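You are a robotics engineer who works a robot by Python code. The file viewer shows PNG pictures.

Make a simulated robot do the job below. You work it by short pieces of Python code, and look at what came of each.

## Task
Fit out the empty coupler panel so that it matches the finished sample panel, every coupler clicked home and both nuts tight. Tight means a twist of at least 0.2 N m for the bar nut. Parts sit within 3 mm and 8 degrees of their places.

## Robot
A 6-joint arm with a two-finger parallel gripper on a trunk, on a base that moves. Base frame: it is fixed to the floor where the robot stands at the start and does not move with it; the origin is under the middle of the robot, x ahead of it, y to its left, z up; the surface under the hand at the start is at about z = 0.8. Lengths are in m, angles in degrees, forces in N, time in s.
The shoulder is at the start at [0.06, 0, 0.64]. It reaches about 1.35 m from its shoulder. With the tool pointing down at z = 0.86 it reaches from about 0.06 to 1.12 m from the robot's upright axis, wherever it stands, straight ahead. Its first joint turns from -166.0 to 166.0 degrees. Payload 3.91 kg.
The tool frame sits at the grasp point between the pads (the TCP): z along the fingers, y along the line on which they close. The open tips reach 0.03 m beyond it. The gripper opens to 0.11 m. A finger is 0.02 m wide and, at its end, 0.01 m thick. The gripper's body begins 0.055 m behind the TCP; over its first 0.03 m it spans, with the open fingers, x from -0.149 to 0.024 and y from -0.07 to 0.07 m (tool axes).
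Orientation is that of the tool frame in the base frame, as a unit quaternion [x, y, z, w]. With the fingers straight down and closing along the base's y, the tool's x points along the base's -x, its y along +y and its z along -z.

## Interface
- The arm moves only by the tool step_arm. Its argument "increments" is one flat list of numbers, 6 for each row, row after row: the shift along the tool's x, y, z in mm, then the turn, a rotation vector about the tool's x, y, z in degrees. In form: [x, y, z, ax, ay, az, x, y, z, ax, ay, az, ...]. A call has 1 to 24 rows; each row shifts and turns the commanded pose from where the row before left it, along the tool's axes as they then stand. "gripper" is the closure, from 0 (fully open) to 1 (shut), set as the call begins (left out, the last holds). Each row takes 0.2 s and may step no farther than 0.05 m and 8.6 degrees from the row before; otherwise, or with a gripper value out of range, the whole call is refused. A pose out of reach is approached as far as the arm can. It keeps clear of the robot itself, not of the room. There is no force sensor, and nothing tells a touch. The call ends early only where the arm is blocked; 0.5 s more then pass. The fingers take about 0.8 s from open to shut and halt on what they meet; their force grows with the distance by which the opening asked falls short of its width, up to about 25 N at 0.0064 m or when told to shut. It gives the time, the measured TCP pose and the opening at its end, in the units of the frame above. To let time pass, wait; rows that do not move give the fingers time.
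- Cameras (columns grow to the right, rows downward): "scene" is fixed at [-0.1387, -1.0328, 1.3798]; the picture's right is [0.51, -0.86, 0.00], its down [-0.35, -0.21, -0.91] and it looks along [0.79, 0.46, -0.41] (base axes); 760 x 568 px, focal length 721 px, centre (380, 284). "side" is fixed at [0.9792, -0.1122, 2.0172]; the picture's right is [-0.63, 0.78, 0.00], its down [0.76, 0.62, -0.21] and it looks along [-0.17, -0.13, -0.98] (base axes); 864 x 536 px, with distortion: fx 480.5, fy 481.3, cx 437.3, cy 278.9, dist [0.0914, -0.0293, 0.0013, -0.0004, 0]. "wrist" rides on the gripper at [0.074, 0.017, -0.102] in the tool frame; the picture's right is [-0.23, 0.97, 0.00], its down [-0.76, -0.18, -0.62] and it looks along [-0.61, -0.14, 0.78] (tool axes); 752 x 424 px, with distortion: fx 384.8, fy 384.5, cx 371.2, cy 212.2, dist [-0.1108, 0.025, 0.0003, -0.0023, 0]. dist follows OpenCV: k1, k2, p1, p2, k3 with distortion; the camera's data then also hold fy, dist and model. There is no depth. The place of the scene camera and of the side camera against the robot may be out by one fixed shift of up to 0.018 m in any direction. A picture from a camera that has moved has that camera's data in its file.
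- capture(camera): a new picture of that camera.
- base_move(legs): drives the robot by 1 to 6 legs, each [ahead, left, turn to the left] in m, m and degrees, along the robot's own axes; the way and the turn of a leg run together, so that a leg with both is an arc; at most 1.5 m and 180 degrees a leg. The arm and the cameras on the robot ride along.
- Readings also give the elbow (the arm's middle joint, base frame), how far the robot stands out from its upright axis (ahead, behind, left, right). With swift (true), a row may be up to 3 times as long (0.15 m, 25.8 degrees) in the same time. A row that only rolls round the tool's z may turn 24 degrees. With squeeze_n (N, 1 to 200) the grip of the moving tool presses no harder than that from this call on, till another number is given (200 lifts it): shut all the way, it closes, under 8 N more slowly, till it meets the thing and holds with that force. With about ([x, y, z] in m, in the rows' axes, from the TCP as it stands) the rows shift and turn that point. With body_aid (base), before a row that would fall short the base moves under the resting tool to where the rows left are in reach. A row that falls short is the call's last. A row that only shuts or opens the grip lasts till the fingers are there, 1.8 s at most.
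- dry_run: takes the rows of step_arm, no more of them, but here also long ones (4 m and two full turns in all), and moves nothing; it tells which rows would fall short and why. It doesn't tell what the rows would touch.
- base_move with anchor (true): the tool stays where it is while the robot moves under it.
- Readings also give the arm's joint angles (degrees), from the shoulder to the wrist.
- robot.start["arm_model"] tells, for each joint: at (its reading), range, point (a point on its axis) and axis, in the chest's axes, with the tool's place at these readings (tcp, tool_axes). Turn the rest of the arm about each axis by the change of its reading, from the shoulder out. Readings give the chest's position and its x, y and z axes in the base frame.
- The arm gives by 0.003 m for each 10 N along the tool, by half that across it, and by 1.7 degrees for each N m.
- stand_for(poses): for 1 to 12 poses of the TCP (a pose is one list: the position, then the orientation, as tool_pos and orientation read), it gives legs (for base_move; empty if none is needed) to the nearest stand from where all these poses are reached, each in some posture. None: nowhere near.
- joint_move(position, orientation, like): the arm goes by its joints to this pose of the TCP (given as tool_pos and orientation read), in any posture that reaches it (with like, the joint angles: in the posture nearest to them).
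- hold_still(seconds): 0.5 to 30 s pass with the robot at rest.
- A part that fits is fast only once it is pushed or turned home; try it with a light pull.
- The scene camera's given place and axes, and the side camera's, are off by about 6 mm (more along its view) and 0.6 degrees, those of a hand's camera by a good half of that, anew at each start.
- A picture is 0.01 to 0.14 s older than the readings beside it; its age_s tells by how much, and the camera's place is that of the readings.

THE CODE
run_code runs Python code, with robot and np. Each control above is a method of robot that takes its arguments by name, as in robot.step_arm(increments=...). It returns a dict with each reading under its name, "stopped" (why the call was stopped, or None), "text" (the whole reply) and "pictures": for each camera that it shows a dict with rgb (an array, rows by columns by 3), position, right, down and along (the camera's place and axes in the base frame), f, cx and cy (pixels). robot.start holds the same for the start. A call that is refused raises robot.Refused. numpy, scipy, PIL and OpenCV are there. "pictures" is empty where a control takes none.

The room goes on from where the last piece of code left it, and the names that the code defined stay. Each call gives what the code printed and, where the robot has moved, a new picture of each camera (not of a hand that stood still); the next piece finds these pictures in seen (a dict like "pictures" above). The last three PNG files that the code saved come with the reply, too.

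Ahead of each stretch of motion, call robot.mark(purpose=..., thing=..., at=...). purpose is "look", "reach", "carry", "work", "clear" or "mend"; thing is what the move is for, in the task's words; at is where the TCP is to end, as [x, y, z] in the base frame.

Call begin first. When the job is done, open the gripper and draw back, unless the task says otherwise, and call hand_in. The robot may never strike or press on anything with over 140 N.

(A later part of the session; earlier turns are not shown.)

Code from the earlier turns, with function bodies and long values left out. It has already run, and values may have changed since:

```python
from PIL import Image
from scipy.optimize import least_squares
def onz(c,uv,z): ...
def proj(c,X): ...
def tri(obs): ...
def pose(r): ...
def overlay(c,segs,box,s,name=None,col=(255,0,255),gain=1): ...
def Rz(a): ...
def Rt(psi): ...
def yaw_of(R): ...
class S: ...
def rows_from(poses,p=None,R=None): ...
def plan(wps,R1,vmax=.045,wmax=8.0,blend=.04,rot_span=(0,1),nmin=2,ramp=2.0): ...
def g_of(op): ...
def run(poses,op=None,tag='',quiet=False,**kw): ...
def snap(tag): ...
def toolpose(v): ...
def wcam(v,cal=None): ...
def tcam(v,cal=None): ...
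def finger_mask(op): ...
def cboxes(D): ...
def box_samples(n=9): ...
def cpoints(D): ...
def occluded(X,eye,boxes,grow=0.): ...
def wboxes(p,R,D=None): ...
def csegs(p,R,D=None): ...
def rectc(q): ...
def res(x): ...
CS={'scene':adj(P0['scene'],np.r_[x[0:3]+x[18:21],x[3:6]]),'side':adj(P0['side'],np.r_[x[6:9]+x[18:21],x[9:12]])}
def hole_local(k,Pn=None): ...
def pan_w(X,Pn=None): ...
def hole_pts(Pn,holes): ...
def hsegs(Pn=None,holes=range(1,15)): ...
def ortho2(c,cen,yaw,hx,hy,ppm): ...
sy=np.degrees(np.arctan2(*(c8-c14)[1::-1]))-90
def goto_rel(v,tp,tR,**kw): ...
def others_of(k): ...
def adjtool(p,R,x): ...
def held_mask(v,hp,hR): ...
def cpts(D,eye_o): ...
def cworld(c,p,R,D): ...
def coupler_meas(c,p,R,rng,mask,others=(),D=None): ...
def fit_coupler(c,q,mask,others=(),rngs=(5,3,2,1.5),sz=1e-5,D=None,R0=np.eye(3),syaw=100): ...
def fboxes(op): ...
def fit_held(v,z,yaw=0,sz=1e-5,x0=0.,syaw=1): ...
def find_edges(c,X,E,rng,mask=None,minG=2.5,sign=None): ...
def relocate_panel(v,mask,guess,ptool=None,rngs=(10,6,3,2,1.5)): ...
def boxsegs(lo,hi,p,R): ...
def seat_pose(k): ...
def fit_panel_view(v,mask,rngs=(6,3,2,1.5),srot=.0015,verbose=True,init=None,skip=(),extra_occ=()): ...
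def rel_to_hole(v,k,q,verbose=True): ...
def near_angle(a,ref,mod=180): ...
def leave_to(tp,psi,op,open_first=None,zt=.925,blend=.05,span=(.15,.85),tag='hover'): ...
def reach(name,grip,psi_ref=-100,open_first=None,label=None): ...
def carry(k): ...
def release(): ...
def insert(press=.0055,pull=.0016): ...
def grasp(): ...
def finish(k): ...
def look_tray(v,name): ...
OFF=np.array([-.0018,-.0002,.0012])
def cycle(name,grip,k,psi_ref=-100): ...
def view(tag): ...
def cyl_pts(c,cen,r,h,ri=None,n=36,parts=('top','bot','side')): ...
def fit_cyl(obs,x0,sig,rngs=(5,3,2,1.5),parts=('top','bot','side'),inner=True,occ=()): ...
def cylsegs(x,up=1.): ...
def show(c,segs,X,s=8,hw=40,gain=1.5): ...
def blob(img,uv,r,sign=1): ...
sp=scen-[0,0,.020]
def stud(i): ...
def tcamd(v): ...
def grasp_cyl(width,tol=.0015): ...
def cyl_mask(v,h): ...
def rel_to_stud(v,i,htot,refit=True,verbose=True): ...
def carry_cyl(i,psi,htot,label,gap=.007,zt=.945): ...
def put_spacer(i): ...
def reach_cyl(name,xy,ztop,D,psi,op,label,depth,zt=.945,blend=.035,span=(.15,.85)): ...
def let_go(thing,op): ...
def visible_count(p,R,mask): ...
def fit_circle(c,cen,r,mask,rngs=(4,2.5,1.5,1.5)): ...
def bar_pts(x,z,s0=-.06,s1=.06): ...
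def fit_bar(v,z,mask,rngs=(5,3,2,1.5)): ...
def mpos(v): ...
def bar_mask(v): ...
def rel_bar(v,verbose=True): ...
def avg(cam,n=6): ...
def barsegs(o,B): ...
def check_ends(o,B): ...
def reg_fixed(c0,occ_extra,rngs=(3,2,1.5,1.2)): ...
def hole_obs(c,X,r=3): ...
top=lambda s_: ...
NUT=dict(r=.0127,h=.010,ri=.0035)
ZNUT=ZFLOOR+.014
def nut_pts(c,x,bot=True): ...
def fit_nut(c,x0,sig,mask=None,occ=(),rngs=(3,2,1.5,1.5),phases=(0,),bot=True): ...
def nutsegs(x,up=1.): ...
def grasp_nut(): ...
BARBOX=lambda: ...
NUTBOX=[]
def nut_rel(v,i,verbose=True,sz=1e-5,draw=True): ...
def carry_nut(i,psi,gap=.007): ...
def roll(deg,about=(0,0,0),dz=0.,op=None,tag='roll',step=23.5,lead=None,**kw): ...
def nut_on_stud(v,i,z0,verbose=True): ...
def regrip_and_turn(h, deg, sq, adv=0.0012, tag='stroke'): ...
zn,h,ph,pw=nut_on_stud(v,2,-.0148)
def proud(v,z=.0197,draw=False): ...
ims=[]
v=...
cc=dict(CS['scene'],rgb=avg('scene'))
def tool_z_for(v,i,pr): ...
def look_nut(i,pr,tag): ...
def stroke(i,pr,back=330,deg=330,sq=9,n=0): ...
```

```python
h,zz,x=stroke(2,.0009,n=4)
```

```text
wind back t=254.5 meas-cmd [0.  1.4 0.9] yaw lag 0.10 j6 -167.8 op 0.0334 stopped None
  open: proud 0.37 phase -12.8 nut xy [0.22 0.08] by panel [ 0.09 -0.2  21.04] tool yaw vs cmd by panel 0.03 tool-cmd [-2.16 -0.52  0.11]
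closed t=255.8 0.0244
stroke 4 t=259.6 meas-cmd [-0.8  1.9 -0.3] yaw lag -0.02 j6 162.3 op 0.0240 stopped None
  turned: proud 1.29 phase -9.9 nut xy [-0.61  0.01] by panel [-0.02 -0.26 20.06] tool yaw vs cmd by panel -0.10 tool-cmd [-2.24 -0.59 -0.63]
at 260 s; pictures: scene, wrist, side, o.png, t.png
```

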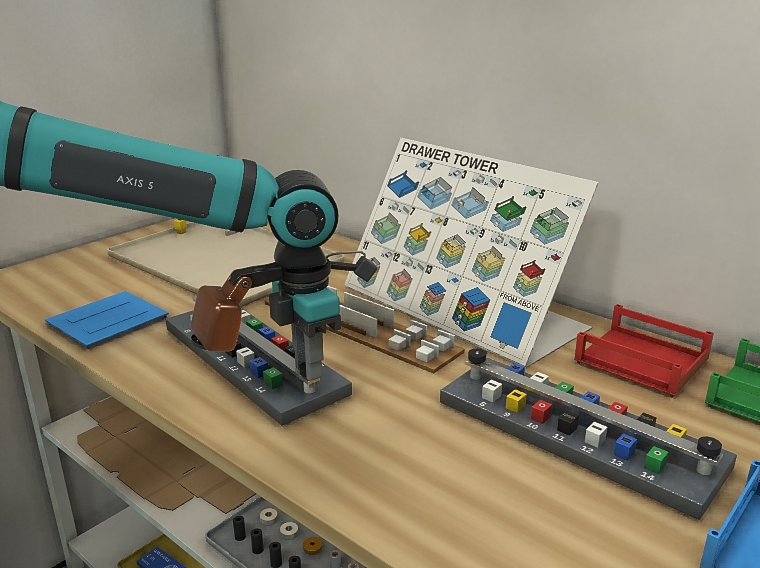

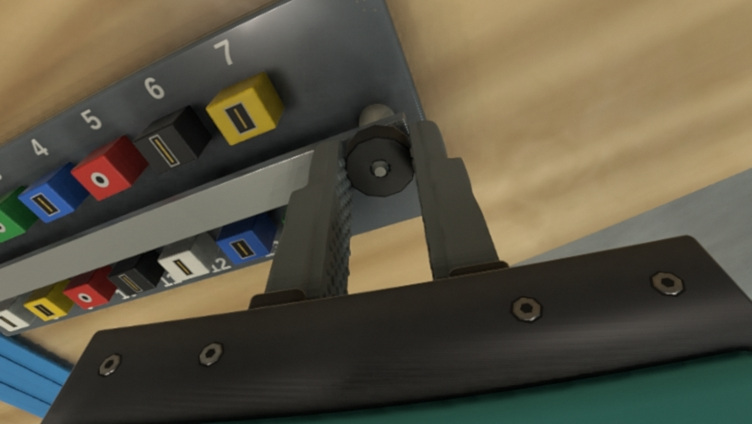

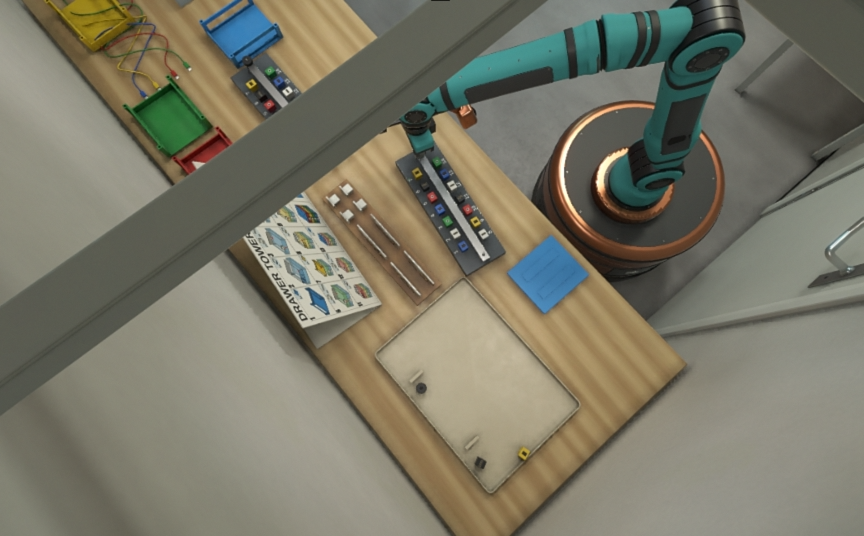

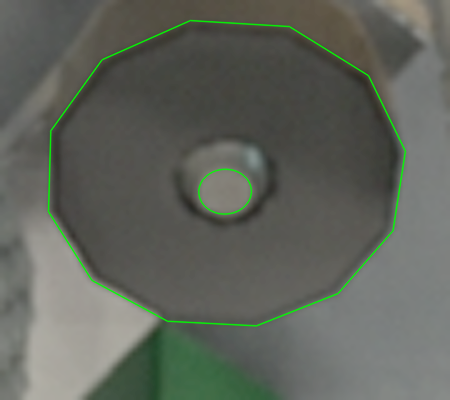

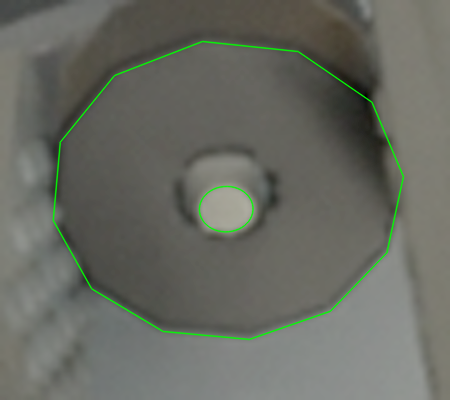

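```python
def light_grip(h,op=.0235,sq=9):
    lead=S.R@np.r_[h[0],h[1],h[2]-.0203]
    r=robot.step_arm(increments=[float(x) for x in np.r_[S.R.T@lead*1e3,0,0,0,np.zeros(6)]],gripper=g_of(op),squeeze_n=sq); S.p=S.p+lead; S.last=r
    print('closed t=%.1f'%r['t'],r['opening']); assert r['opening']<.0265
def ph_of(x): return (x[6]+15)%30-15
roll(-330,op=.033,tag='wind back')
h,zz,x=look_nut(2,.0018,'open'); h=np.r_[(h[:2]+x[:2])/2,h[2]+.0002]
light_grip(h); h,zz,x=look_nut(2,.0018,'gripped'); ph0=ph_of(x); S.turned=0
for k in range(3):
    roll(94,tag='arc'); S.turned+=94; h,zz,x=look_nut(2,.002,'turned')
    if abs((ph_of(x)-ph0+15)%30-15)>4: break
```

```text
wind back t=263.8 meas-cmd [-1.2  1.2  0.4] yaw lag 0.10 j6 -167.7 op 0.0326 stopped None
  open: proud -1.28 phase -9.7 nut xy [-0.09  0.13] by panel [-0.27 -0.21 20.89] tool yaw vs cmd by panel 0.08 tool-cmd [-2.1  -0.68  0.2 ]
closed t=264.6 0.0252
  gripped: proud -1.36 phase -9.0 nut xy [0.63 0.08] by panel [ 0.48 -0.26 19.67] tool yaw vs cmd by panel -0.03 tool-cmd [-2.44 -0.28 -0.22]
arc t=266.8 meas-cmd [-0.5  0.5  0.5] yaw lag -0.12 j6 -73.6 op 0.0232 stopped None
  turned: proud -3.72 phase 5.0 nut xy [ 0.27 -0.19] by panel [ 0.41  0.42 20.93] tool yaw vs cmd by panel -0.06 tool-cmd [-1.29 -0.7   0.82]
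at 267 s; pictures: scene, wrist, side, o.png, g.png, t.png
```

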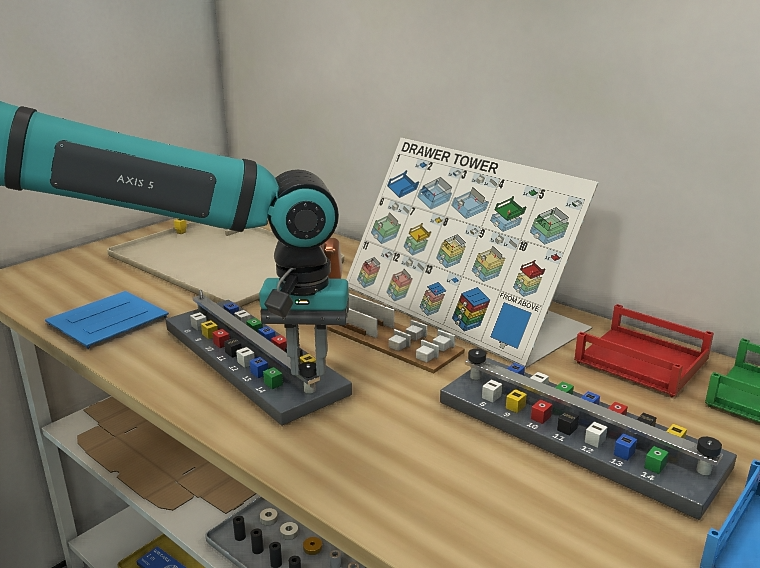

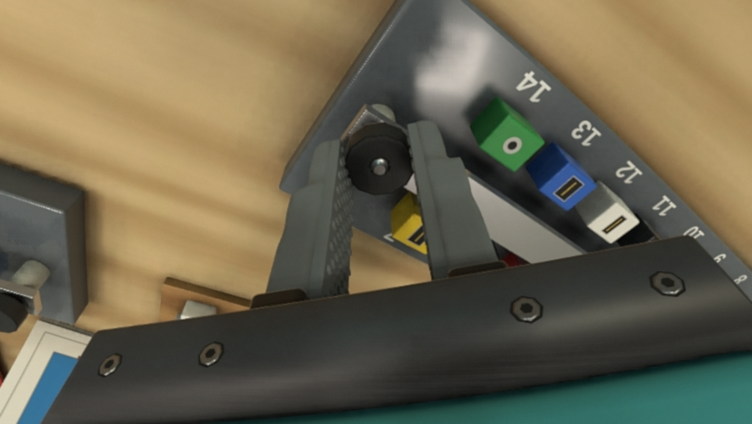

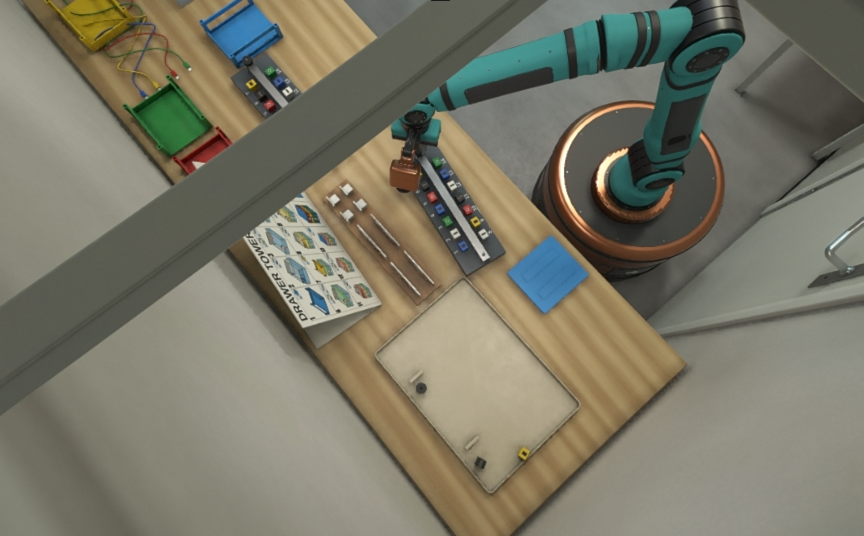

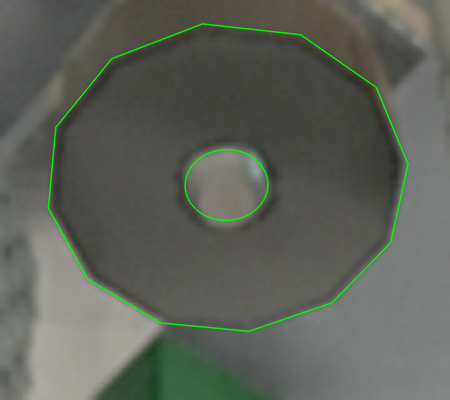

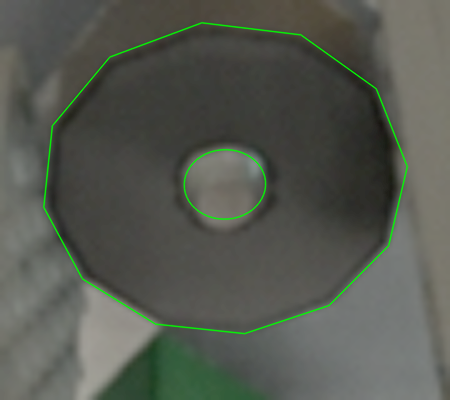

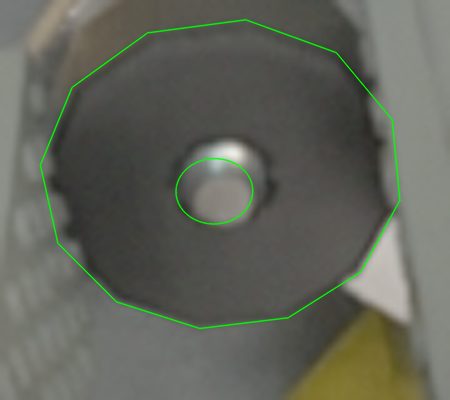

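```python
r=robot.step_arm(increments=[0.]*6,gripper=1.0,squeeze_n=9); S.last=r; print(r['opening'])
h,zz,x=look_nut(2,.002,'gripped'); ph0=ph_of(x)
for k in range(3):
    r=roll(70,tag='arc'); S.turned+=70; h,zz,x=look_nut(2,.0022,'turned')
    lag=(yaw_of(pose(r)[1])-yaw_of(S.R)+180)%360-180
    if abs((ph_of(x)-ph0+15)%30-15)>4 or lag>.4: break
```

```text
0.0238
  gripped: proud -3.66 phase 5.4 nut xy [ 0.28 -0.16] by panel [ 0.4   0.39 20.94] tool yaw vs cmd by panel -0.09 tool-cmd [-1.35 -0.65  0.84]
arc t=268.6 meas-cmd [-1.   0.5  0.4] yaw lag 0.27 j6 -4.0 op 0.0240 stopped None
  turned: proud 1.08 phase 4.5 nut xy [-0.56  0.02] by panel [ 0.46  0.24 20.61] tool yaw vs cmd by panel 0.29 tool-cmd [-1.88 -1.1   0.31]
arc t=269.9 meas-cmd [-1.6  0.8  0.4] yaw lag -0.02 j6 66.3 op 0.0245 stopped None
  turned: proud 1.71 phase -13.0 nut xy [-0.72 -0.01] by panel [ 0.26 -0.03 19.72] tool yaw vs cmd by panel -0.08 tool-cmd [-2.07 -0.83 -0.58]
at 270 s; pictures: scene, wrist, side, g.png, t.png
```

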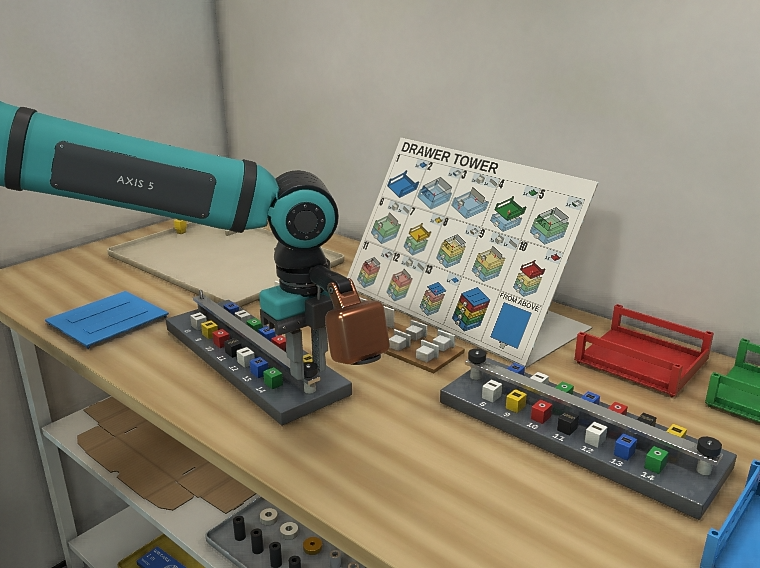

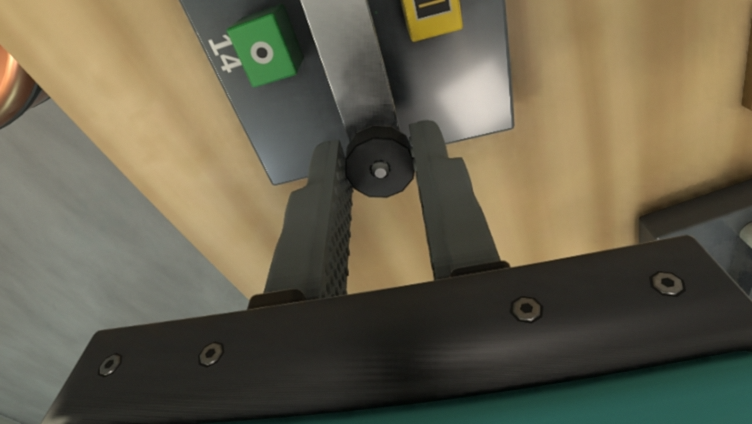

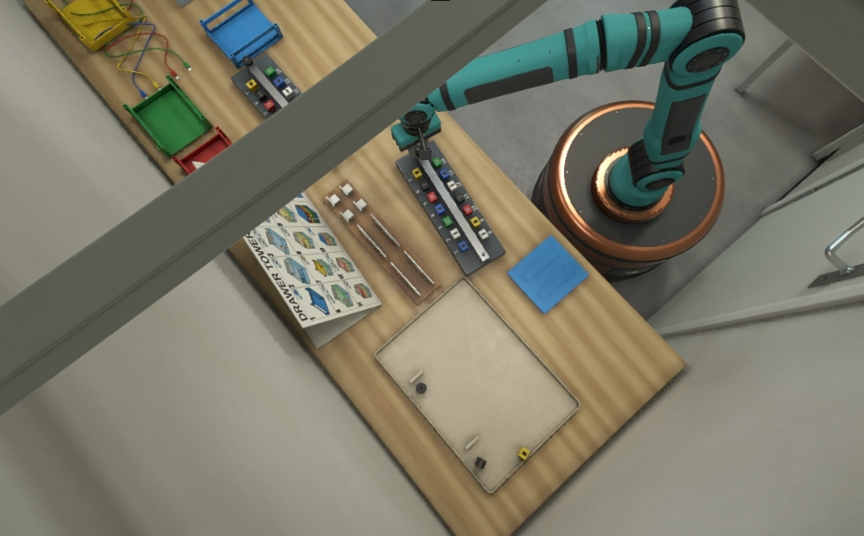

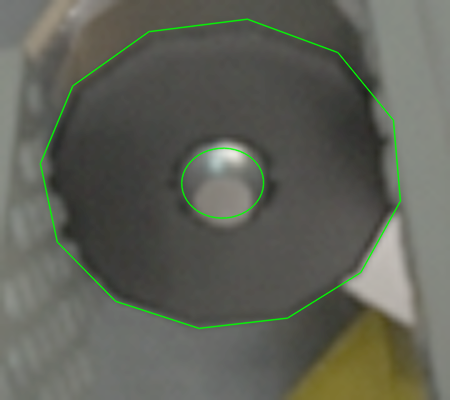

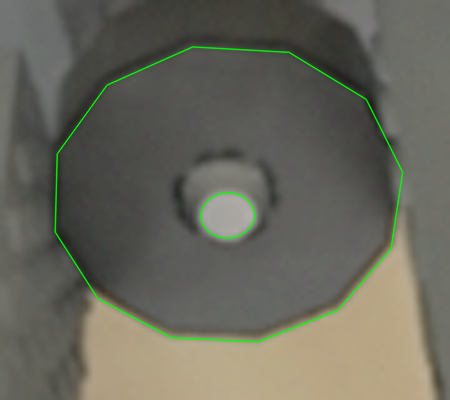

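```python
robot.mark(purpose='work',thing='tighten the bar nut',at=[float(a) for a in S.p+OFF])
r=robot.step_arm(increments=[0.]*6,gripper=1.0,squeeze_n=200); S.last=r; print(r['opening'])
def tight_look(i):
    v=snap('tight'); h,ye,tc=tool_z_for(v,i,.0022); zz,x,f,im=proud(v,h[2]); Image.fromarray(im).save('t.png')
    l1=(yaw_of(v['R'])-yaw_of(S.R)+180)%360-180; l2=(yaw_of(toolpose(v)[1])-yaw_of(S.R)+180)%360-180
    print('  phase %.1f  lag: reading %.2f camera %.2f by panel %.2f  j6-cmd %.2f op %.4f proud %.2f'%(ph_of(x),l1,l2,ye,(S.last['joint angles'][6]+S.last['joint angles'][0]+yaw_of(S.R)+180)%360-180,v['op'],zz),np.round(tc*1e3,1))
    return ph_of(x),l1,l2,ye
tight_look(2)
for k in range(2):
    roll(6,tag='tighten'); a=tight_look(2)
    if a[3]>.8: break
```

```text
0.024
  phase -12.5  lag: reading -0.02 camera 0.11 by panel 0.01  j6-cmd -0.10 op 0.0240 proud 1.70 [-2.1 -0.8 -0.5]
tighten t=271.0 meas-cmd [-1.6  0.7  0.4] yaw lag 0.52 j6 71.7 op 0.0240 stopped None
  phase -12.7  lag: reading 0.52 camera 0.50 by panel 0.52  j6-cmd -0.60 op 0.0240 proud 1.80 [-2.  -0.8 -0.4]
tighten t=271.6 meas-cmd [-1.6  0.7  0.4] yaw lag 0.62 j6 77.5 op 0.0240 stopped None
  phase -12.9  lag: reading 0.62 camera 0.73 by panel 0.77  j6-cmd -0.80 op 0.0240 proud 1.85 [-2.1 -0.9 -0.9]
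at 272 s; pictures: scene, wrist, side, t.png
```

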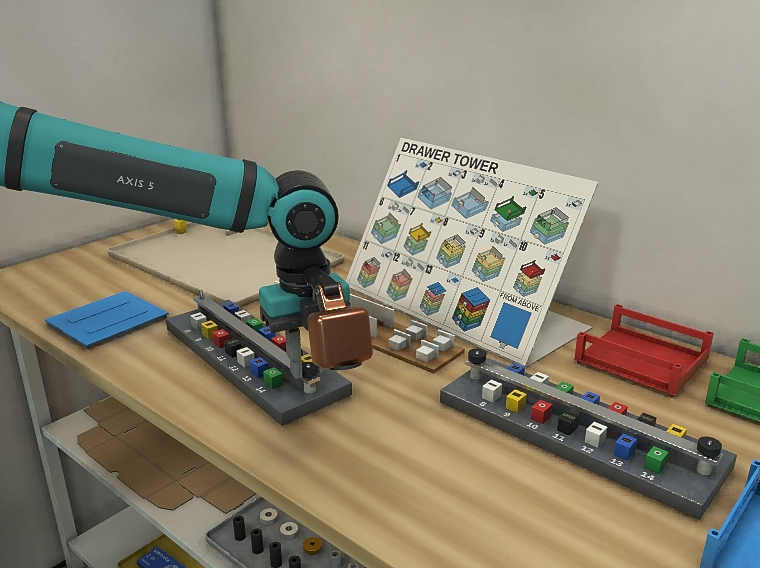

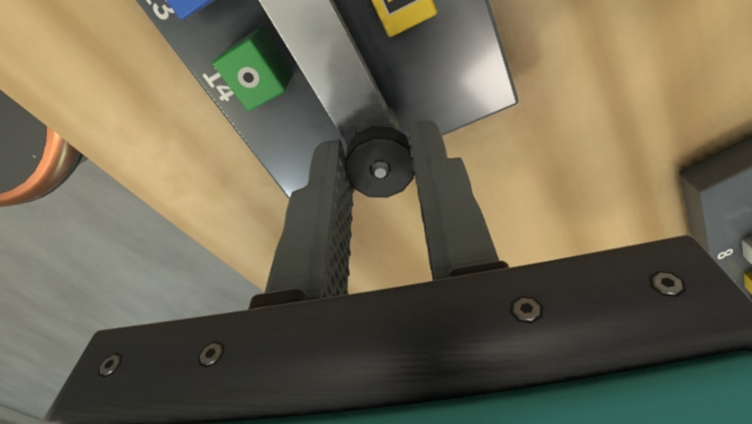

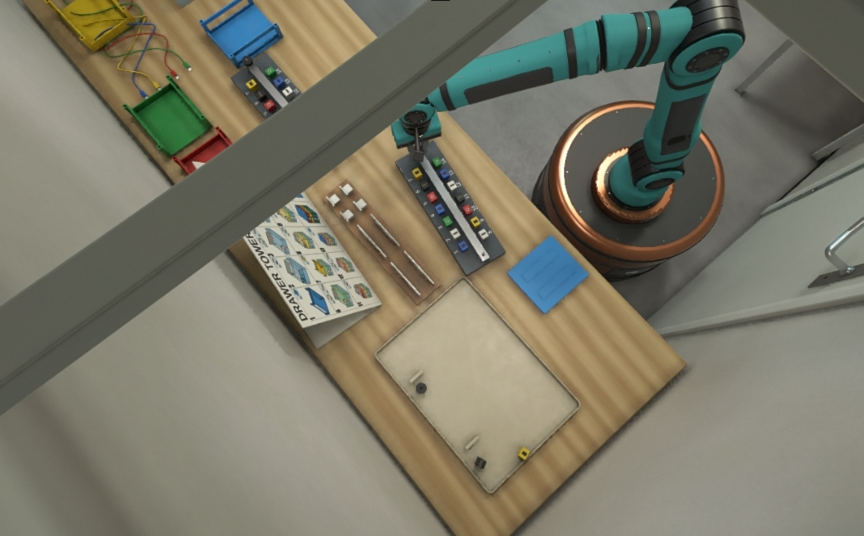

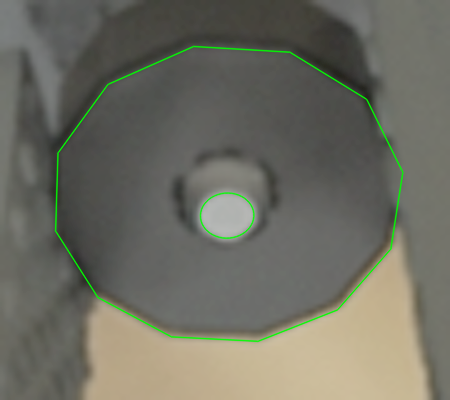

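```python
import inspect
print(NUTBOX, S.hn, S.bore, S.last['text'])
for cam in ['scene','side']:
    Image.fromarray(avg(cam,4)).save(cam+'.png')
Image.fromarray(robot.capture(camera='wrist')['pictures']['wrist']['rgb']).save('w.png')
```

```text
[] [0.0007 0.     0.02   0.013  0.0092 0.0035 0.    ] False t: 271.6
tool_pos: [0.5593, -0.5107, 0.8831]
orientation: [0.88, 0.474, 0.002, 0.0]
opening: 0.024
joint angles: [45.7, 12.5, 0.0, 94.7, 0.3, 72.6, 77.5]
elbow: [0.1819, -0.1233, 1.2098]
joints allow a turn about the tool's z of: [90.0, -250.0]
robot x, y, heading: [0.003, -0.0008, 0.1]
stands out: [0.64, 0.305, 0.305, 0.652]
chest position: [0.0627, -0.003, 0.6387]
chest axes: [[1.0, 0.0, -0.0033], [0.0, 1.0, 0.0021], [0.0033, -0.0021, 1.0]]
at 272 s; pictures: scene.png, side.png, w.png
```

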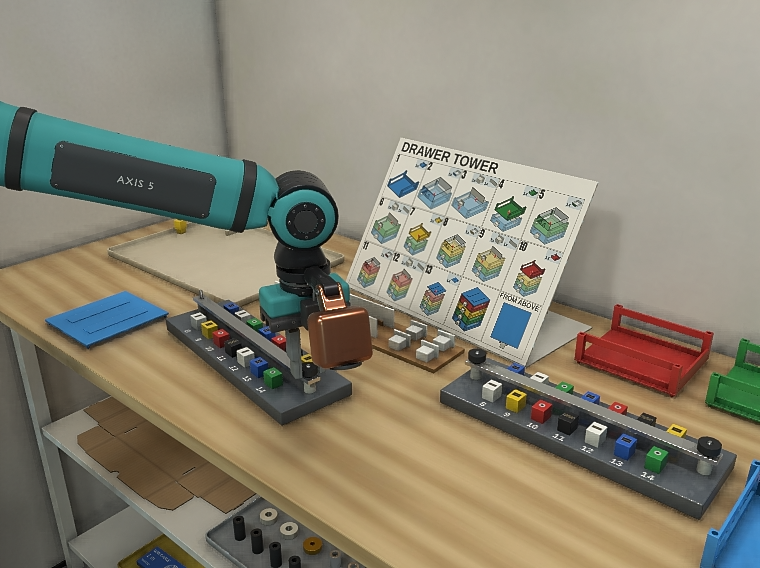

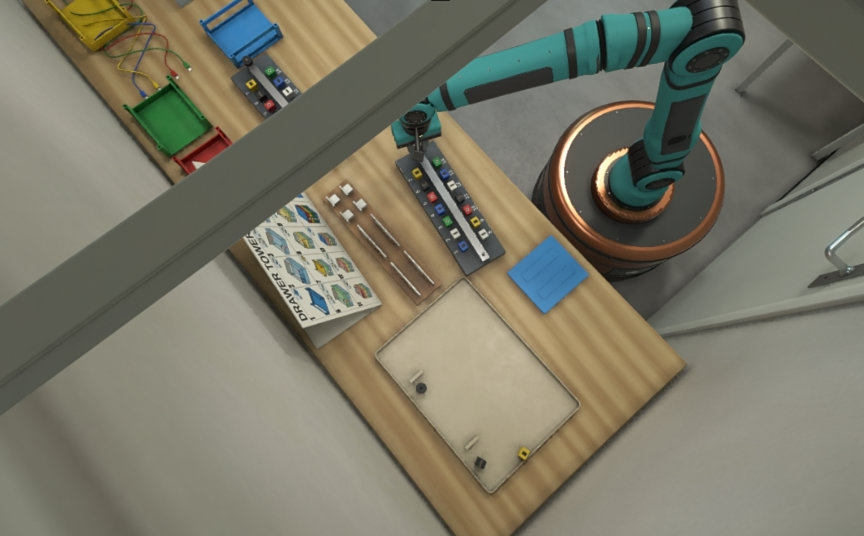

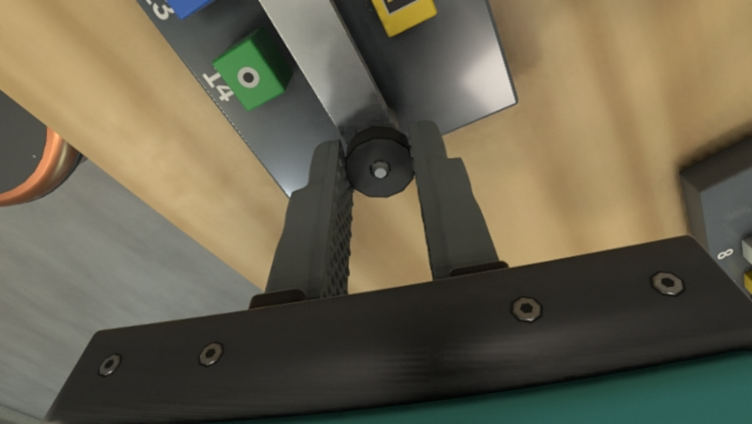

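```python
robot.mark(purpose='work',thing='bar nut',at=[float(a) for a in S.p])
print(tight_look(2))
roll(4,tag='nip')
print(tight_look(2))
```

```text
phase -12.3  lag: reading 0.62 camera 0.73 by panel 0.76  j6-cmd -0.80 op 0.0240 proud 1.85 [-2.1 -0.9 -0.9]
(np.float64(-12.346253790452035), np.float64(0.6172324956584418), np.float64(0.7265884167345291), np.float64(0.76263713414275))
nip t=272.1 meas-cmd [-1.6  0.7  0.4] yaw lag 0.57 j6 81.6 op 0.0241 stopped None
  phase -13.0  lag: reading 0.57 camera 0.56 by panel 0.76  j6-cmd -0.70 op 0.0241 proud 1.87 [-2.2 -1.  -1.1]
(np.float64(-12.951011026089354), np.float64(0.5670349457941484), np.float64(0.5592634097798737), np.float64(0.7551157468920735))
at 272 s; pictures: scene, wrist, side, t.png
```

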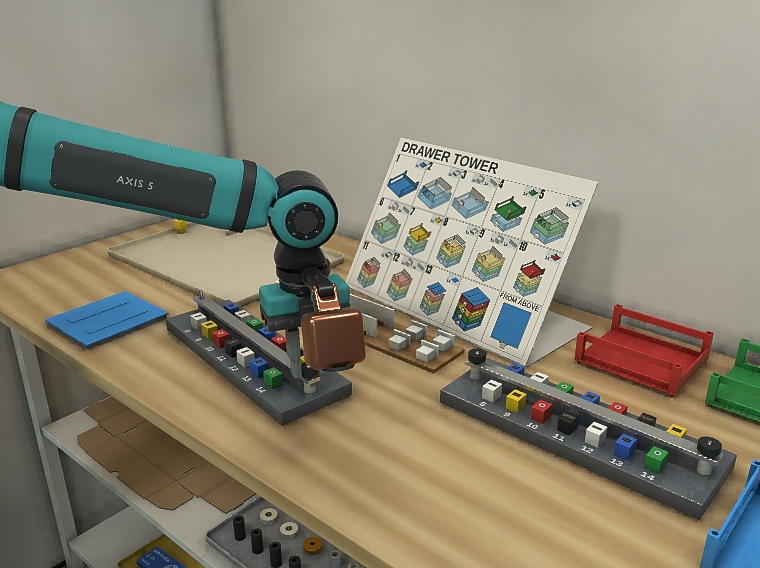

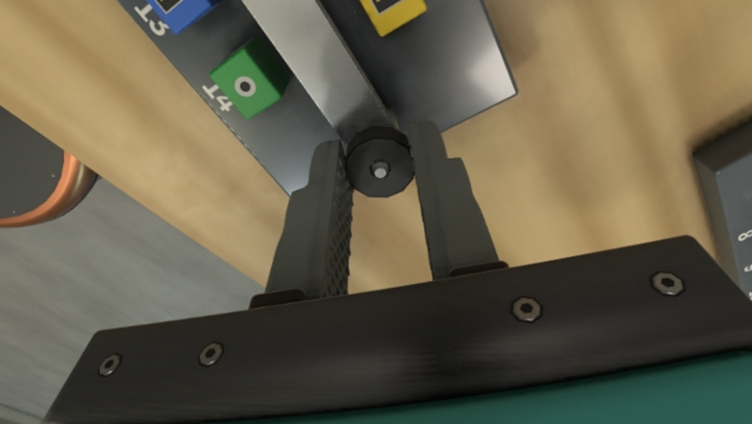

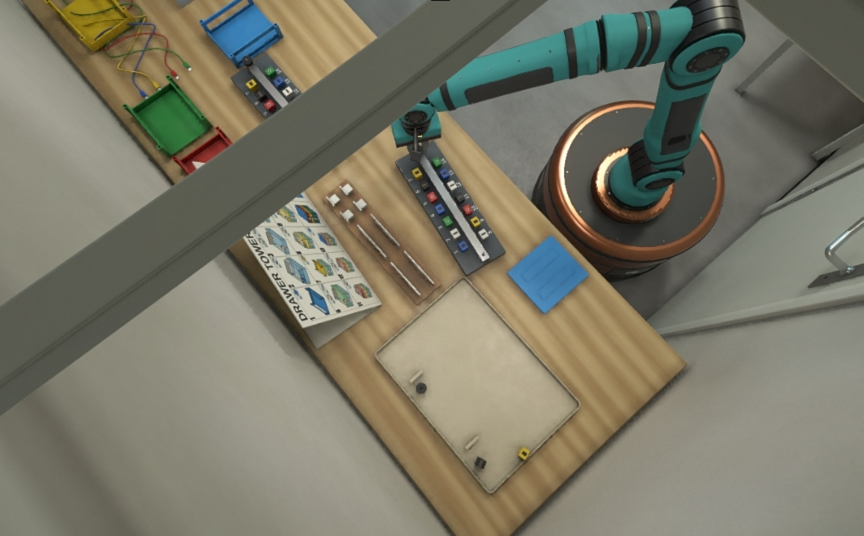

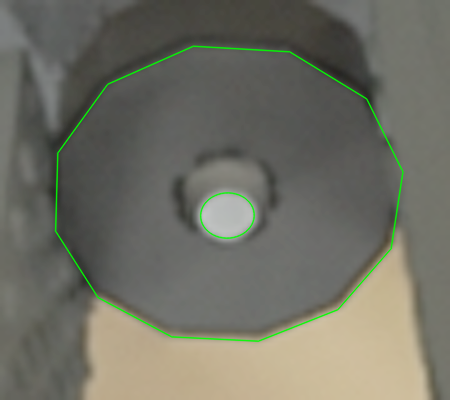

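```python
i0=[k for k,v in enumerate(S.views) if 'nut' in v['tag']][0]
for k,v in enumerate(S.views[i0:],i0):
    l1=(yaw_of(v['R'])-yaw_of(v['cR'])+180)%360-180; l2=(yaw_of(toolpose(v)[1])-yaw_of(v['cR'])+180)%360-180
    ph=''
    if v['tag'] in('open','turned','tight') or k>i0+6:
        try:
            zz,x,f,im=proud(v,.0203); ph='phase %.1f proud %.2f'%(ph_of(x),zz)
        except Exception as e: ph=str(e)
    print(k,v['tag'],'cmd yaw %.1f'%yaw_of(v['cR']),'lag %.2f %.2f'%(l1,l2),'op',v['op'],'dp',np.round((toolpose(v)[0]-v['cp'])*1e3,1),'z %.4f'%v['cp'][2],ph)
```

```text
100 hover nut1 cmd yaw -10.0 lag 0.24 0.16 op 0.0382 dp [-0.9  2.5  2.1] z 0.8587 
101 at nut1 cmd yaw 3.8 lag -0.02 -0.06 op 0.0382 dp [-0.9  1.   1.1] z 0.8374 
102 nut hover stud2 cmd yaw 112.0 lag 0.02 0.00 op 0.0238 dp [-1.2  0.5  1.1] z 0.9048 
103 set nut cmd yaw 112.0 lag 0.02 -0.03 op 0.0238 dp [-1.4  1.5  0.3] z 0.8950 
104 set nut cmd yaw 112.0 lag 0.02 -0.04 op 0.0238 dp [-1.8  2.3  1. ] z 0.8915 
105 set nut cmd yaw 112.0 lag 0.02 0.01 op 0.0238 dp [-2.2  0.8  2.3] z 0.8865 
106 set nut cmd yaw 112.0 lag -0.08 -0.03 op 0.0237 dp [-2.3  0.9  6.2] z 0.8825 
107 stroke cmd yaw 152.0 lag 0.23 0.20 op 0.0229 dp [-3.2  2.3  2.1] z 0.8845 phase -6.0 proud -1.24
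108 open cmd yaw 122.0 lag 0.26 0.33 op 0.0334 dp [-2.5  1.1  1.2] z 0.8851 phase -5.4 proud -0.51
109 stroke cmd yaw 152.0 lag -0.38 -0.36 op 0.0251 dp [-2.4  0.3  0.4] z 0.8854 phase -12.6 proud 0.41
110 open cmd yaw 122.0 lag 0.36 0.32 op 0.0329 dp [-1.2  0.8  2.1] z 0.8854 phase -12.6 proud 0.42
111 turned cmd yaw 152.0 lag -0.24 -0.09 op 0.0253 dp [-1.8  0.4  1. ] z 0.8846 phase -12.1 proud 0.43
112 open cmd yaw 122.0 lag 0.10 0.09 op 0.0334 dp [-1.8  2.3  1.6] z 0.8846 phase -12.8 proud 0.37
113 turned cmd yaw 152.0 lag -0.02 -0.01 op 0.024 dp [-1.8  0.7  1. ] z 0.8835 phase -10.1 proud 2.15
114 open cmd yaw 122.0 lag 0.10 0.08 op 0.0326 dp [-0.8  1.8  0.4] z 0.8835 phase -9.7 proud -1.27
115 gripped cmd yaw 122.0 lag 0.00 0.10 op 0.0252 dp [-2.1  2.2  1.1] z 0.8827 phase -9.3 proud -1.37
116 turned cmd yaw 28.0 lag -0.12 -0.03 op 0.0232 dp [-0.5  1.   0.6] z 0.8827 phase 5.2 proud -3.65
117 gripped cmd yaw 28.0 lag -0.12 -0.05 op 0.0238 dp [-0.6  1.1  0.7] z 0.8827 phase 5.3 proud -3.64
118 turned cmd yaw -42.0 lag 0.27 0.19 op 0.024 dp [-0.1  0.9  1.3] z 0.8827 phase 4.2 proud 1.07
119 turned cmd yaw -112.0 lag -0.02 0.03 op 0.0245 dp [-2.2 -0.3  1.4] z 0.8827 phase -12.5 proud 2.58
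120 tight cmd yaw -112.0 lag -0.02 0.11 op 0.024 dp [-2.2 -0.3  1.5] z 0.8827 phase -13.0 proud 2.60
121 tight cmd yaw -118.0 lag 0.52 0.50 op 0.024 dp [-1.9  0.2  0.1] z 0.8827 phase -12.9 proud 2.68
122 tight cmd yaw -124.0 lag 0.62 0.73 op 0.024 dp [-1.8  1.6  0.1] z 0.8827 phase -12.6 proud 1.87
123 tight cmd yaw -124.0 lag 0.62 0.73 op 0.024 dp [-1.8  1.6  0.1] z 0.8827 phase -12.4 proud 1.87
124 tight cmd yaw -128.0 lag 0.57 0.56 op 0.0241 dp [-2.   0.4  2.2] z 0.8827 phase -13.2 proud 1.91
at 272 s; pictures: none, as the robot has not moved
```

```python
res=[]
for k in range(3):
    roll(5,tag='nip')
    ph,l1,l2,ye=tight_look(2); res.append((ph,l1,l2,ye))
    if (l1+l2)/2>.85 or abs(ye-(l1+l2)/2)>.5 or abs((ph+13+15)%30-15)>2.5: break
print(res)
```

```text
nip t=272.7 meas-cmd [-1.6  0.7  0.4] yaw lag 0.90 j6 86.3 op 0.0241 stopped None
  phase -13.5  lag: reading 0.90 camera 0.90 by panel 0.86  j6-cmd -1.00 op 0.0241 proud 1.91 [-2.2 -0.7 -0.8]
[(np.float64(-13.548982620060666), np.float64(0.9023839702055056), np.float64(0.8972225870672617), np.float64(0.8633696283682184))]
at 273 s; pictures: scene, wrist, side, t.png
```

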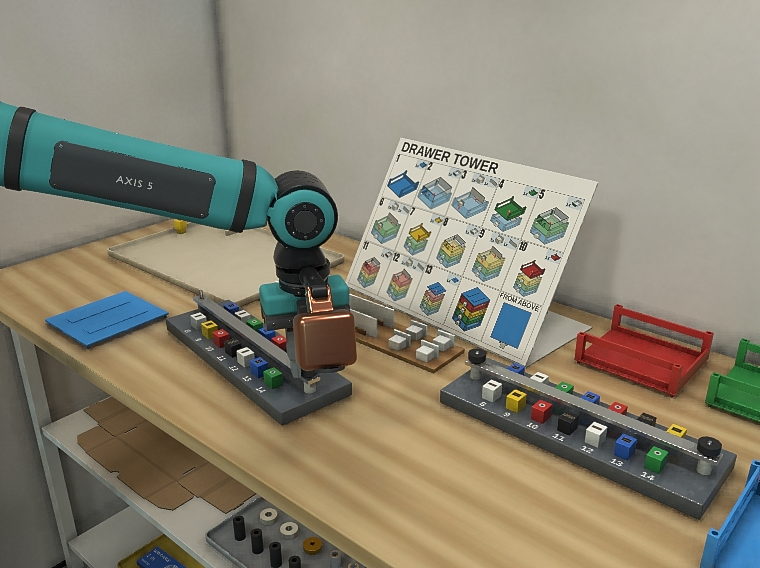

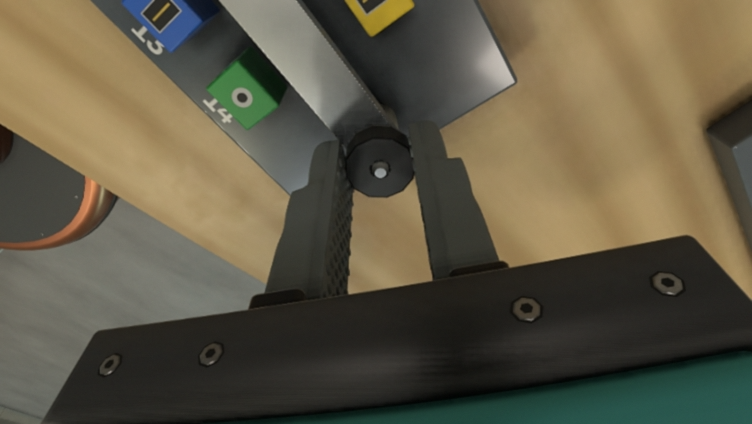

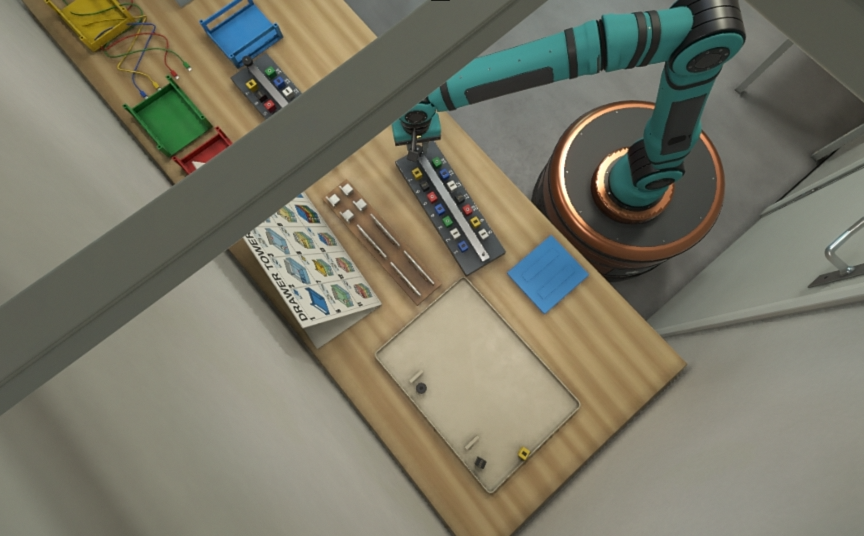

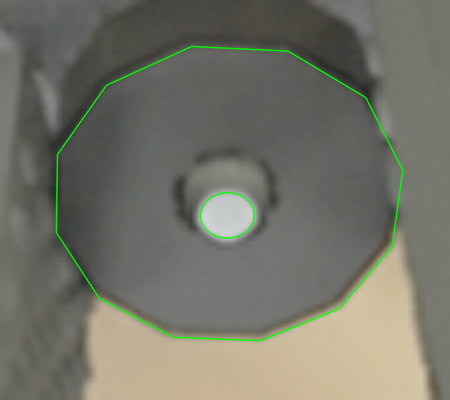

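```python
TL,e=tri([(CS['scene'],(402,139)),(CS['side'],(305,327))]); print(TL,e)
BL=onz(CS['side'],(381,304),.802).ravel(); BR=onz(CS['scene'],(527,365),.802).ravel(); print(BL,BR)
u=np.linspace(0,1,25)
SIGN=np.array([BL+a*(BR-BL)+b*(TL-BL) for a in u for b in u])
def clear(poses):
    out=[]
    for p,R in poses:
        Q=(SIGN-p)@R
        d=[]
        for lo,hi in [((-.155,-.075,-.16),(.11,.075,-.05)),((-.012,-.04,-.06),(.012,.04,.03))]:
            d.append(np.linalg.norm(np.maximum(np.maximum(np.array(lo)-Q,Q-np.array(hi)),0),axis=1).min())
        out.append(min(d))
    return np.round(out,3)
xy=np.array([1.0173,-.1270]); tp=np.r_[xy,ZNUT+.042]
ps=plan([np.r_[S.p[:2],.94],np.r_[xy,.94],tp],Rt(80),blend=.035,rot_span=(.08,.92)); print(len(ps),clear(ps))
ps=plan([np.r_[S.p[:2],.94],[.72,-.24,.94],np.r_[xy,.94],tp],Rt(80),blend=.15,rot_span=(.06,.92)); print(len(ps),clear(ps)); print(np.round([np.r_[p,yaw_of(R)] for p,R in ps],3))
```

```text
[ 1.0645 -0.3756  1.0608] [array([-1.4,  0.4]), array([-1.5, -0.2])]
[ 0.9218 -0.336   0.802 ] [ 0.8155 -0.7395  0.802 ]
24 [0.232 0.244 0.239 0.218 0.199 0.182 0.167 0.154 0.144 0.135 0.121 0.103 0.088 0.076 0.07  0.068 0.07  0.078 0.089 0.105 0.119 0.12  0.119 0.118]
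23 [0.232 0.243 0.236 0.226 0.218 0.21  0.205 0.2   0.196 0.189 0.174 0.16  0.147 0.134 0.123 0.113 0.107 0.105 0.107 0.113 0.12  0.119 0.118]
[[   0.561   -0.511    0.894 -133.   ]
 [   0.565   -0.504    0.92  -133.   ]
 [   0.58    -0.478    0.932 -140.316]
 [   0.597   -0.45     0.937 -148.304]
 [   0.614   -0.422    0.939 -156.291]
 [   0.63    -0.393    0.94  -164.279]
 [   0.647   -0.365    0.94  -172.266]
 [   0.665   -0.337    0.94   179.747]
 [   0.685   -0.311    0.94   171.759]
 [   0.707   -0.286    0.94   163.772]
 [   0.731   -0.264    0.94   155.784]
 [   0.757   -0.243    0.94   147.797]
 [   0.784   -0.224    0.94   139.81 ]
 [   0.813   -0.208    0.94   131.822]
 [   0.843   -0.194    0.94   123.835]
 [   0.873   -0.182    0.94   115.847]
 [   0.904   -0.17     0.939  107.86 ]
 [   0.935   -0.158    0.937   99.873]
 [   0.966   -0.147    0.933   91.885]
 [   0.995   -0.136    0.923   83.898]
 [   1.016   -0.127    0.9     80.   ]
 [   1.017   -0.127    0.872   80.   ]
 [   1.017   -0.127    0.861   80.   ]]
at 273 s; pictures: none, as the robot has not moved
```

```python
src=inspect.getsource(plan).replace("nmin=2,ramp=2.0):","nmin=2,ramp=2.0,turn=None):").replace("    for n in range(nmin,60):","    if turn is not None: rv=np.array([0,0,np.radians(turn)])\n    for n in range(nmin,60):").replace("def plan(","def plan_t(")
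exec(src)
turn=(80-yaw_of(S.R))%360; print(turn)
tp=np.r_[xy,ZNUT+.042]-np.array([-.001,.0015,.002])
def path2():
    a=np.r_[S.p[:2],.945]; b=np.array([.73,-.235,.945]); c=np.r_[tp[:2],.945]
    # tight corners at both ends, a wide one in the middle
    mid=[(1-t)**2*(a+.2*(b-a))+2*t*(1-t)*b+t*t*(c+.2*(b-c)) for t in np.linspace(0,1,7)]
    return plan_t([a]+mid+[c,tp],Rt(80),blend=.04,rot_span=(.05,.92),turn=turn,wmax=8.4)
ps=path2(); print(len(ps),clear(ps)); print(np.round([np.r_[p,yaw_of(R)] for p,R in ps],3))
```

```text
213.00000000000003
31 [0.231 0.242 0.257 0.266 0.272 0.265 0.242 0.218 0.196 0.176 0.157 0.142 0.128 0.118 0.117 0.108 0.089 0.078 0.096 0.123 0.139 0.142 0.133 0.114 0.096 0.094
 0.108 0.12  0.118 0.117 0.117]
[[   0.561   -0.511    0.891 -133.   ]
 [   0.561   -0.511    0.913 -133.   ]
 [   0.565   -0.504    0.936 -126.921]
 [   0.577   -0.485    0.945 -118.593]
 [   0.59    -0.464    0.945 -110.266]
 [   0.604   -0.443    0.945 -101.939]
 [   0.618   -0.422    0.945  -93.611]
 [   0.632   -0.402    0.945  -85.284]
 [   0.647   -0.382    0.945  -76.956]
 [   0.663   -0.362    0.945  -68.629]
 [   0.679   -0.343    0.945  -60.301]
 [   0.696   -0.325    0.945  -51.974]
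 [   0.713   -0.307    0.945  -43.646]
 [   0.732   -0.29     0.945  -35.319]
 [   0.75    -0.273    0.945  -26.991]
 [   0.77    -0.258    0.945  -18.664]
 [   0.789   -0.243    0.945  -10.336]
 [   0.81    -0.228    0.945   -2.009]
 [   0.831   -0.215    0.945    6.319]
 [   0.852   -0.202    0.945   14.646]
 [   0.874   -0.19     0.945   22.973]
 [   0.896   -0.178    0.945   31.301]
 [   0.919   -0.168    0.945   39.628]
 [   0.942   -0.158    0.945   47.956]
 [   0.965   -0.149    0.945   56.283]
 [   0.988   -0.14     0.945   64.611]
 [   1.01    -0.132    0.937   72.938]
 [   1.018   -0.129    0.914   80.   ]
 [   1.018   -0.128    0.889   80.   ]
 [   1.018   -0.128    0.867   80.   ]
 [   1.018   -0.128    0.859   80.   ]]
at 273 s; pictures: none, as the robot has not moved
```

```python
psi=70.; turn=(psi-yaw_of(S.R))%360
a=np.r_[S.p[:2],.95]; b=np.array([.73,-.235,.95]); c=np.r_[tp[:2],.95]
mid=[(1-t)**2*(a+.2*(b-a))+2*t*(1-t)*b+t*t*(c+.2*(b-c)) for t in np.linspace(0,1,7)]
pp=plan_t([a]+mid+[c,tp],S.R,blend=.04,nmin=24,ramp=2.5); assert len(pp)==24
ps=[(p,Rz(turn*(k+1)/24)@S.R) for k,(p,_) in enumerate(pp)]
print(clear(ps).min(),np.round([p for p,_ in ps[:4]],3)); assert clear(ps).min()>.06
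r=robot.dry_run(increments=[float(v) for v in rows_from(ps).ravel()]); print(r['text'])
let_go('bar nut',.038)
print('lag after letting go %.2f'%((yaw_of(pose(S.last)[1])-yaw_of(S.R)+180)%360-180), S.last['opening'])
v=snap('released'); print('by camera %.2f'%((yaw_of(toolpose(v)[1])-yaw_of(S.R)+180)%360-180)); zz,x,f,im=proud(v,.0203); print(zz,ph_of(x))
assert S.last['opening']>.033
S.bore=True; S.name='nut2'; S.D=NUT; S.depth=.0095
robot.mark(purpose='reach',thing='bar nut',at=[float(xy[0]),float(xy[1]),ZNUT+.03-.0095])
run(ps,tag='hover nut2')
v=snap('hover nut2'); c=wcam(v); D=NUT
x,e,n=fit_cyl([(c,finger_mask(v['op']))],[*xy,ZNUT,D['r'],D['h'],D['ri']],[.01,.01,.0005,.0001,.0005,.0002],rngs=(7,4,3,2,1.5))
print('  fit',np.round(x*1e3,1),e,n); S.x=x; S.v=v; S.im1=show(c,cylsegs(x),x[:3]-[0,0,.005],s=4,hw=100); Image.fromarray(S.im1).save('b.png')
```

```text
0.075 [[ 0.561 -0.511  0.892]
 [ 0.561 -0.511  0.915]
 [ 0.568 -0.5    0.945]
 [ 0.585 -0.472  0.95 ]]
every row is in reach
lag after letting go 0.13 0.0379
by camera 0.01
1.8440614139299651 -14.798105679437839
hover nut2 t=279.2 n=24 pos [ 1.0162 -0.1265  0.8608] meas-cmd mm [-2.1  2.   2.1] yaw 69.96 (cmd 70.00) tilt [ 0.07 -0.09] op 0.0379 stopped None
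  fit [1017.1 -125.4  818.9   12.8    9.6    3.6] 0.19 79
at 279 s; pictures: scene, wrist, side, b.png
```

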